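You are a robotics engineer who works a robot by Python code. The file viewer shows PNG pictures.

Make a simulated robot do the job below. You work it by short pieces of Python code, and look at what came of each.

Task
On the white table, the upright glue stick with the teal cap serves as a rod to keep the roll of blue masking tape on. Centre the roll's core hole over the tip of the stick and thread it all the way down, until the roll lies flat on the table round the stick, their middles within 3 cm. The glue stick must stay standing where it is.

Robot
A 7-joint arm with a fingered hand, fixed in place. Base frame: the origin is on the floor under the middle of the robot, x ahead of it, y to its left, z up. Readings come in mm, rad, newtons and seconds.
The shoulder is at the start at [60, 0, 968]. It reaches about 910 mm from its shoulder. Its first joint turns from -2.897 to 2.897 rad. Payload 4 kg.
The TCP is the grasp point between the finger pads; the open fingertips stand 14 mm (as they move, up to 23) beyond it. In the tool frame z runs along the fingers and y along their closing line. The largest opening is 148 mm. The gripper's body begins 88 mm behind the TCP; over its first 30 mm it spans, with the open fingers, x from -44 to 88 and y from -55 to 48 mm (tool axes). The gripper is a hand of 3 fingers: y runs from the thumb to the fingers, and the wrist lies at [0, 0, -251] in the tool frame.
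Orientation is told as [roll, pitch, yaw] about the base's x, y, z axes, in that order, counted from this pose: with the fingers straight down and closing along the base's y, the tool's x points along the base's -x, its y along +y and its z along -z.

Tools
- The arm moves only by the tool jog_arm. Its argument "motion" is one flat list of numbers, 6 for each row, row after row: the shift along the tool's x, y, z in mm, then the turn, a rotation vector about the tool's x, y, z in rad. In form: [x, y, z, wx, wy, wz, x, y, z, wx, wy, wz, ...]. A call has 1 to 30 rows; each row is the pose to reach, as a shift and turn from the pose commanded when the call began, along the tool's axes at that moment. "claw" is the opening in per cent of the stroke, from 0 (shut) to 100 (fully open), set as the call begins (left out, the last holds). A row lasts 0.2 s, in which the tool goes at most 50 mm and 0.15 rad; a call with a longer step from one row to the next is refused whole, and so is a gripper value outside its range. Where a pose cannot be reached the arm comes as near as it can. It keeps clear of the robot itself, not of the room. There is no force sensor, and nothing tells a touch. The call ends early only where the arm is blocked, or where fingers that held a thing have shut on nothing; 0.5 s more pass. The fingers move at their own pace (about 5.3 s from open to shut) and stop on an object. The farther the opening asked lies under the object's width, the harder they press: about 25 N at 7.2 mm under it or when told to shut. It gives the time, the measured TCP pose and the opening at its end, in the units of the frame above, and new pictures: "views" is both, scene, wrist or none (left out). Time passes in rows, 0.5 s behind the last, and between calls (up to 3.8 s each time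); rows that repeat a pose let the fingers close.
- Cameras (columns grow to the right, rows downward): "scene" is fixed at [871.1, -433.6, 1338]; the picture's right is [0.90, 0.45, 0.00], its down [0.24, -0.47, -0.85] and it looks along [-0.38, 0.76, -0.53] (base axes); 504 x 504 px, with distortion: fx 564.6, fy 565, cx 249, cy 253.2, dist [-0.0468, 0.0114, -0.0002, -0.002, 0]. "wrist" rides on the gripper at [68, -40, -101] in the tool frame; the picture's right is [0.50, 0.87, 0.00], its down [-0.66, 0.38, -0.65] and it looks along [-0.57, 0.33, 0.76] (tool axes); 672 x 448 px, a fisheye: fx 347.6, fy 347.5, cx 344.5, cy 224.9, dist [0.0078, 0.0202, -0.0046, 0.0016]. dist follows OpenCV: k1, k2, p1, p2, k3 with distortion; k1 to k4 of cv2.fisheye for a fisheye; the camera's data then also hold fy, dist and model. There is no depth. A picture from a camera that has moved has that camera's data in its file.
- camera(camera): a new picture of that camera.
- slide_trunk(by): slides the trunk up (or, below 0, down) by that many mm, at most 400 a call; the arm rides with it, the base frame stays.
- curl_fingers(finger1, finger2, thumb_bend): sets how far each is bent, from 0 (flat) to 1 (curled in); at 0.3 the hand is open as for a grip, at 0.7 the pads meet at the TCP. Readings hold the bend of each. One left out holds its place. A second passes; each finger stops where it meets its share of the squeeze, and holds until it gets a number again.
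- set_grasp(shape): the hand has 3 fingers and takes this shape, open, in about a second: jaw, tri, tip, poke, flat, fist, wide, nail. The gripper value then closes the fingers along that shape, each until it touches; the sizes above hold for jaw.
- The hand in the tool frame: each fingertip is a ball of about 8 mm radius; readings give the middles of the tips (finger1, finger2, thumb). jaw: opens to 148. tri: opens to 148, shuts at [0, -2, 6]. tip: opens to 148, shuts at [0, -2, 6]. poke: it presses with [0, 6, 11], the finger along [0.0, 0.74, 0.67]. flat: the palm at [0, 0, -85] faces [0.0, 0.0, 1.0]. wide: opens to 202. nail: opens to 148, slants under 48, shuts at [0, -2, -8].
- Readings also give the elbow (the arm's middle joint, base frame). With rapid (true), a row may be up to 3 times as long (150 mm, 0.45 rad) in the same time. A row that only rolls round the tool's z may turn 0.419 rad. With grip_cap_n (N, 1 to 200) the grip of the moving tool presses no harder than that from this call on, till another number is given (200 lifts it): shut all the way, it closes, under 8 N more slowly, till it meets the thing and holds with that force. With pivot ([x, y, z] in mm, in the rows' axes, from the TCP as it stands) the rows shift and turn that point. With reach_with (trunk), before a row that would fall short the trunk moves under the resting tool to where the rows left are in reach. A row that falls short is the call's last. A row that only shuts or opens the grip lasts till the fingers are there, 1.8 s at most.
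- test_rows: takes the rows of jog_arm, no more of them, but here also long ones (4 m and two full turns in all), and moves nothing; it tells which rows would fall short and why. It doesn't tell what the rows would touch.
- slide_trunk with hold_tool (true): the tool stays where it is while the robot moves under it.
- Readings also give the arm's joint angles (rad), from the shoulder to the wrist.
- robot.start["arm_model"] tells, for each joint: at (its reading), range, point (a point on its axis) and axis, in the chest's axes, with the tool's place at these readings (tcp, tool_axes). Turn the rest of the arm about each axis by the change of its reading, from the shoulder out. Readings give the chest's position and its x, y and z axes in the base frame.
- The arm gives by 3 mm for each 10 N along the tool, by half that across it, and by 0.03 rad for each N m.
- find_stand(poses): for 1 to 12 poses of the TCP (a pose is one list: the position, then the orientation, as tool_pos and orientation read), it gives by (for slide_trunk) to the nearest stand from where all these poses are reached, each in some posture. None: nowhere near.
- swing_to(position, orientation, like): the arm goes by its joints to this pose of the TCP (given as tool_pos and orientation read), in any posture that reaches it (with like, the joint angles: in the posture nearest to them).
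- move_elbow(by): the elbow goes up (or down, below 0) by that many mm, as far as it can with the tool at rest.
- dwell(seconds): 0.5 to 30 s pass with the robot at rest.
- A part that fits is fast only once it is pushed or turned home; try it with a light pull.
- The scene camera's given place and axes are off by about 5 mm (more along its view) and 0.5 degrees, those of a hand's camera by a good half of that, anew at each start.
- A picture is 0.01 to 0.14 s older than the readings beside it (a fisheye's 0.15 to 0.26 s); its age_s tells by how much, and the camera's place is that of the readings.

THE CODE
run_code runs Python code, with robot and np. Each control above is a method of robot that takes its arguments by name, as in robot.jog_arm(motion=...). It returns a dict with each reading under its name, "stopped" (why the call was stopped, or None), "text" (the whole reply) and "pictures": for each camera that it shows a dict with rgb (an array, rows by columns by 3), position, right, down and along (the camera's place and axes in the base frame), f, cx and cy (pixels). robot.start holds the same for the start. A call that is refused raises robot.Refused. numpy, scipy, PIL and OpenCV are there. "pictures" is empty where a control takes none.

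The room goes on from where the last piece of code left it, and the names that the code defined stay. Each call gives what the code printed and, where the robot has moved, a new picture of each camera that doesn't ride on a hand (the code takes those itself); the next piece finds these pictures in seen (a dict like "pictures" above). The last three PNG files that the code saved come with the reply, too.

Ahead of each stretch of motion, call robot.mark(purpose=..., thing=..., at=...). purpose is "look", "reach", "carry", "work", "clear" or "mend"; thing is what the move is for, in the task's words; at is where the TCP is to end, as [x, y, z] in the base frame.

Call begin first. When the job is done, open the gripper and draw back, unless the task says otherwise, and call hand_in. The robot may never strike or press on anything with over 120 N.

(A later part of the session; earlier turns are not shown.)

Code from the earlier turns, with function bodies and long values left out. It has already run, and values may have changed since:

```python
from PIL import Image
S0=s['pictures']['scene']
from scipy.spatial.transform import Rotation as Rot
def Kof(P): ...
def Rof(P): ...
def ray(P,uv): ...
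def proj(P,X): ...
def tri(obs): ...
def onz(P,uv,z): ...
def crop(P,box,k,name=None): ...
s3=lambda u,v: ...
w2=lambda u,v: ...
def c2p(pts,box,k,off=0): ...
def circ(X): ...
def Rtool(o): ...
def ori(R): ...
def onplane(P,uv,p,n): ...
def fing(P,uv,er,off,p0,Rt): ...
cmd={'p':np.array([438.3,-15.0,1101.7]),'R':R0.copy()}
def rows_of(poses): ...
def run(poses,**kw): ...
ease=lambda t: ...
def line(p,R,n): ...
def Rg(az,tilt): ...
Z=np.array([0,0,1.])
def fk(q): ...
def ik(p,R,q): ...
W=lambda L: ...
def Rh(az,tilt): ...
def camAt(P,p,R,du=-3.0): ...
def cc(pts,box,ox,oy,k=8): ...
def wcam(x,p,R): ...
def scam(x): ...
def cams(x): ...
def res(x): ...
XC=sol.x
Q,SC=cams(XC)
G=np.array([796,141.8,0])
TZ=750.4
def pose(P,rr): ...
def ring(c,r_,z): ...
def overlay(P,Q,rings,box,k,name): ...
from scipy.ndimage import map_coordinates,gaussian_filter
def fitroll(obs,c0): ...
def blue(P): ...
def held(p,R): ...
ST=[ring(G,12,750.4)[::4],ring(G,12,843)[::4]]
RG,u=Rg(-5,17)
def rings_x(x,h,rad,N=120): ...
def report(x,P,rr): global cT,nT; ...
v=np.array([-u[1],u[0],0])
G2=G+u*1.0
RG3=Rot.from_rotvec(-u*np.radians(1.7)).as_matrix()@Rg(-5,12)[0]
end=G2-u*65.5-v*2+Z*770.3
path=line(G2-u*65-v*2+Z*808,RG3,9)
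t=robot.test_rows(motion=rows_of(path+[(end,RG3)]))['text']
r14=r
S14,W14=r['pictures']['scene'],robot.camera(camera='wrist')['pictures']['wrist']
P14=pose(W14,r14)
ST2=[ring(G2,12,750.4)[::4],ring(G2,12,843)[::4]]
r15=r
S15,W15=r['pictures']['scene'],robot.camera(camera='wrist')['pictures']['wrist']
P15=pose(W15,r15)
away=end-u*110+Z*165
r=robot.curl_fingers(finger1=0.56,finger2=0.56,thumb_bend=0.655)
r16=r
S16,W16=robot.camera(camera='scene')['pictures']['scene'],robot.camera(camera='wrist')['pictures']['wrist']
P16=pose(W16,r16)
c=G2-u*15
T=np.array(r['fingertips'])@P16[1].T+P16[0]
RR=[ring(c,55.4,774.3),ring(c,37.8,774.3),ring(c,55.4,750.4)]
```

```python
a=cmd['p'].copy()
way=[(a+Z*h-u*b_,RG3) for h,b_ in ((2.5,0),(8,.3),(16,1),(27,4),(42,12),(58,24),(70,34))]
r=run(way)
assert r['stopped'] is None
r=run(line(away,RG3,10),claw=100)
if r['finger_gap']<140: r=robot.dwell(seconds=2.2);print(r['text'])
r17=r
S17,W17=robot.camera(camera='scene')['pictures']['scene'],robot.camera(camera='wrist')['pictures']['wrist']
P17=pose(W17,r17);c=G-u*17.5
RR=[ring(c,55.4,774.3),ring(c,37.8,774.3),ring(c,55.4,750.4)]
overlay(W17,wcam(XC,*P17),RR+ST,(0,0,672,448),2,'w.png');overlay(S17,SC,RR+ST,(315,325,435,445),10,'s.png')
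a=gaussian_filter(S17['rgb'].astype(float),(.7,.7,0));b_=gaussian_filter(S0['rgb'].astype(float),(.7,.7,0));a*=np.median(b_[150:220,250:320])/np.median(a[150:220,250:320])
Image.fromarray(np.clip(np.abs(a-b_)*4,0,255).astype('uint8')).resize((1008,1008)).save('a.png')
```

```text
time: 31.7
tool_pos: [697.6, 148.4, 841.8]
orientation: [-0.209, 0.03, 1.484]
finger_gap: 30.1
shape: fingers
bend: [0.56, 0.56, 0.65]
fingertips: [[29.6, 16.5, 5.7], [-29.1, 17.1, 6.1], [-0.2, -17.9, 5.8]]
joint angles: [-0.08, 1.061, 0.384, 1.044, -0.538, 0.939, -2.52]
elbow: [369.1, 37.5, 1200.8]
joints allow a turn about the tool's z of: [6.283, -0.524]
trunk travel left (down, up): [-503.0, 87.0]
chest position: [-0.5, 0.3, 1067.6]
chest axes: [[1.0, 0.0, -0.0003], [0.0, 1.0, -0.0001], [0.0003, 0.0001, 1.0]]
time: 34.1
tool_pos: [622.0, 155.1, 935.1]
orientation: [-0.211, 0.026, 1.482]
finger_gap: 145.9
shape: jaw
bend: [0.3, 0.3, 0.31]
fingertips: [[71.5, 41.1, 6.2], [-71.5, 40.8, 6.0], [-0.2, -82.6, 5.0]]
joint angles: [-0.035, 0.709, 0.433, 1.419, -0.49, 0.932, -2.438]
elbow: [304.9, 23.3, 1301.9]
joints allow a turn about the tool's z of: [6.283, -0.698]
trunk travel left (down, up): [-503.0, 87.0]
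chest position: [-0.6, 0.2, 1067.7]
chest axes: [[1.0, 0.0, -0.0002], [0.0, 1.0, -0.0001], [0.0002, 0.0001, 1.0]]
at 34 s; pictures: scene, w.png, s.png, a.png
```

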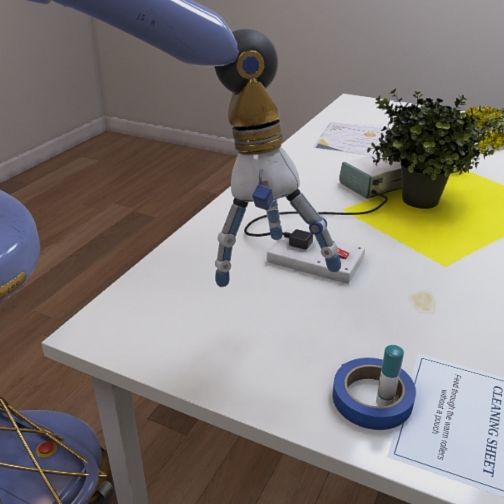

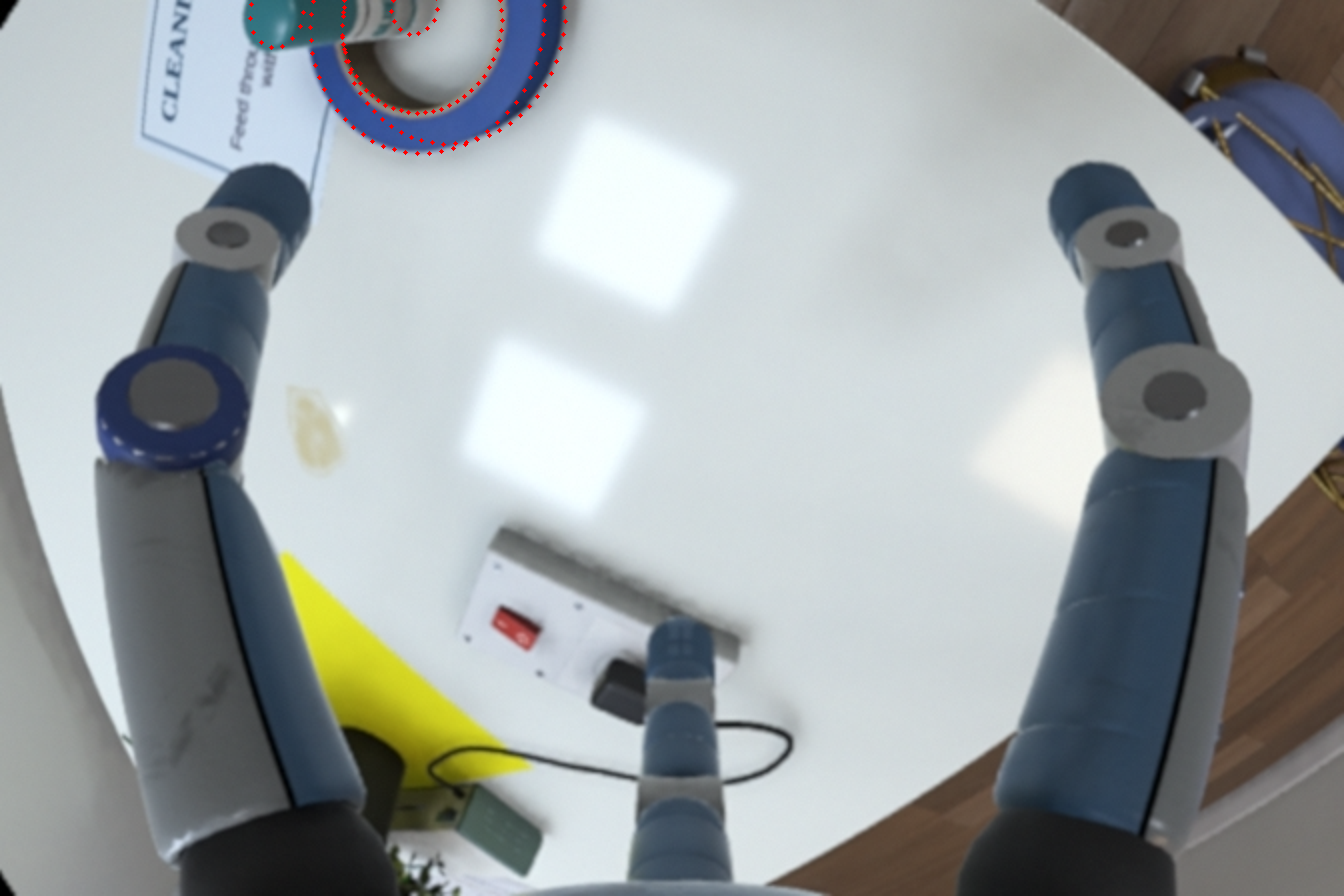

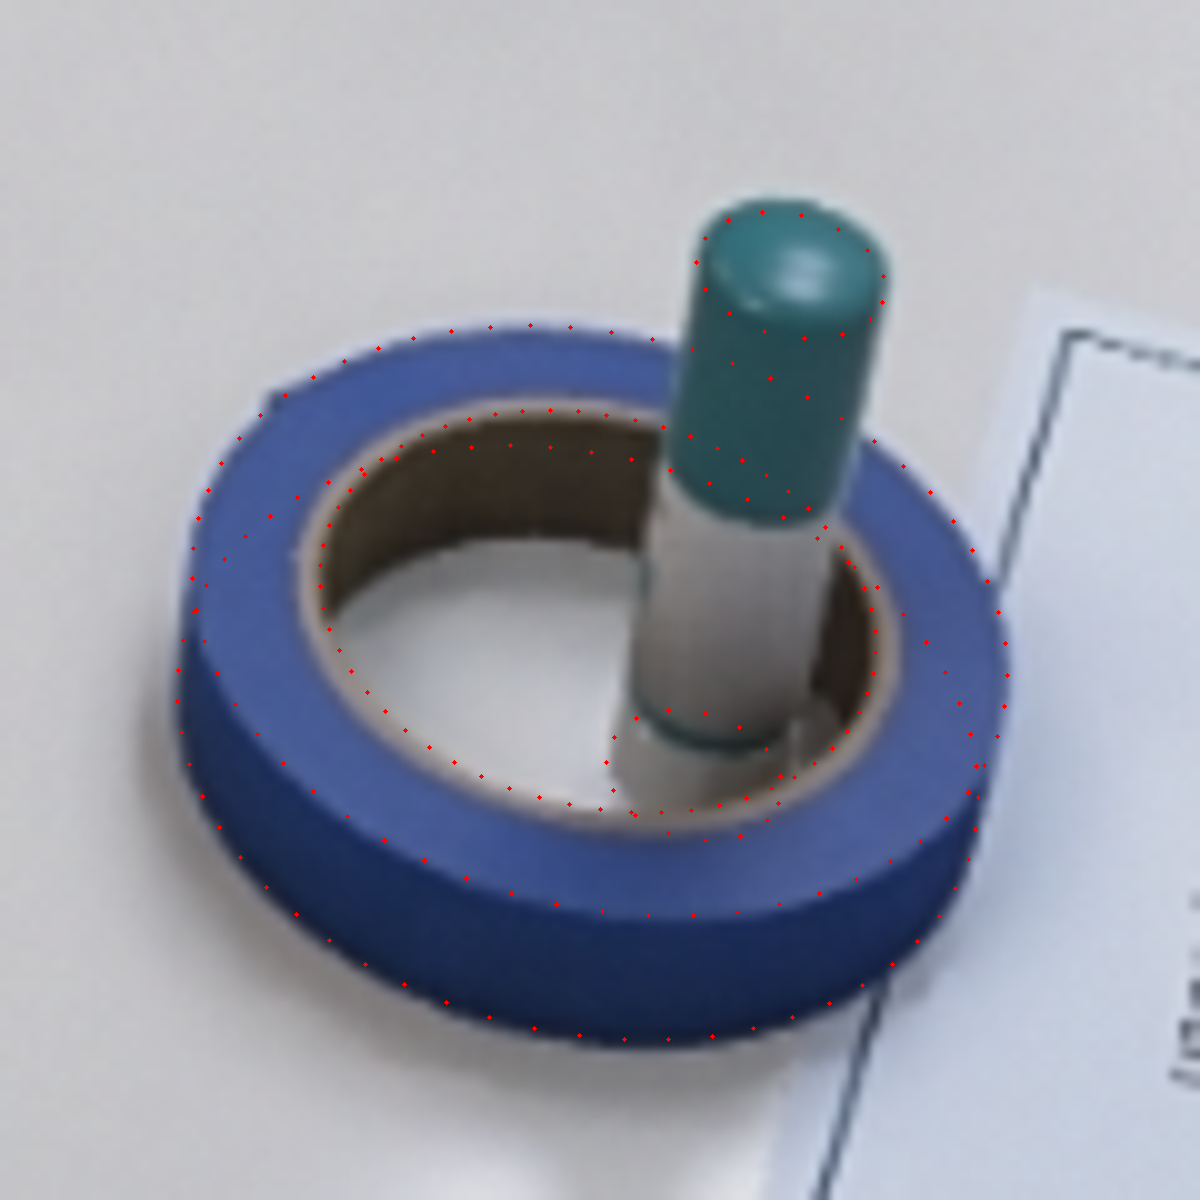

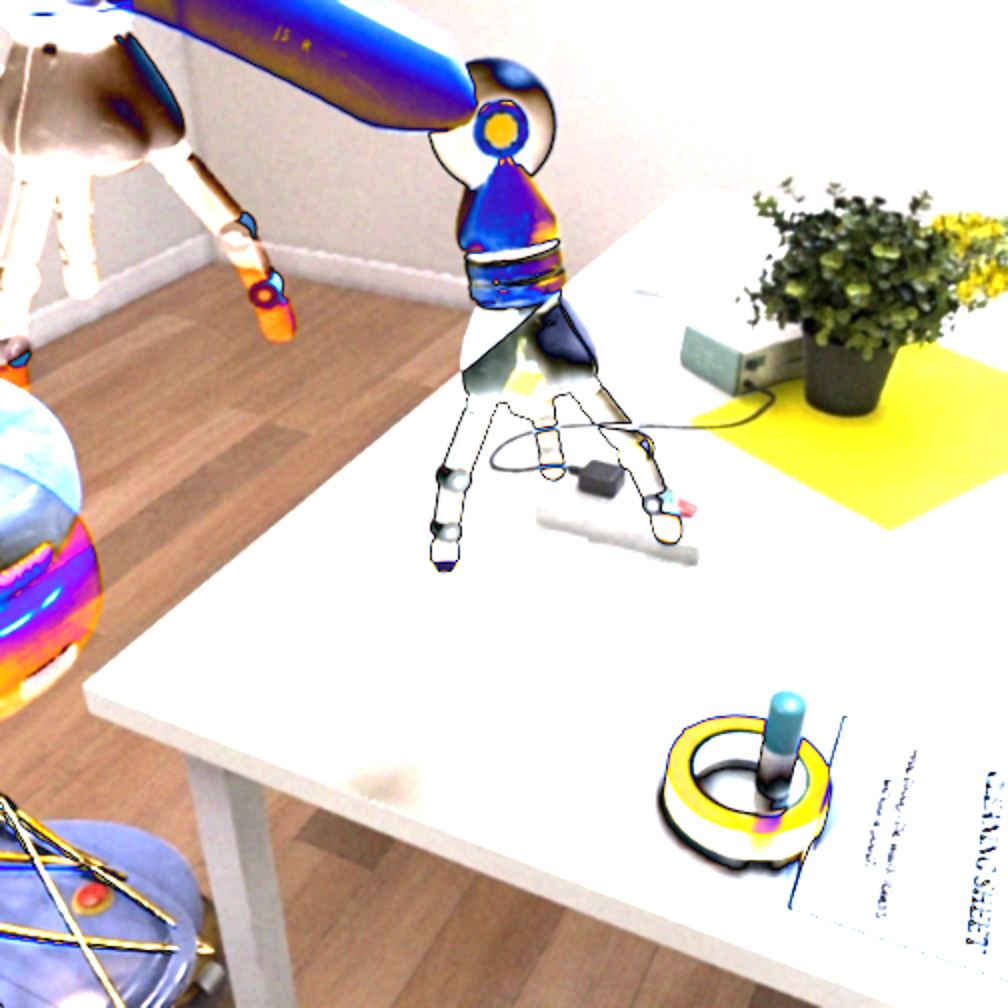

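Request:
hand_in()

```text
Handed in.
```

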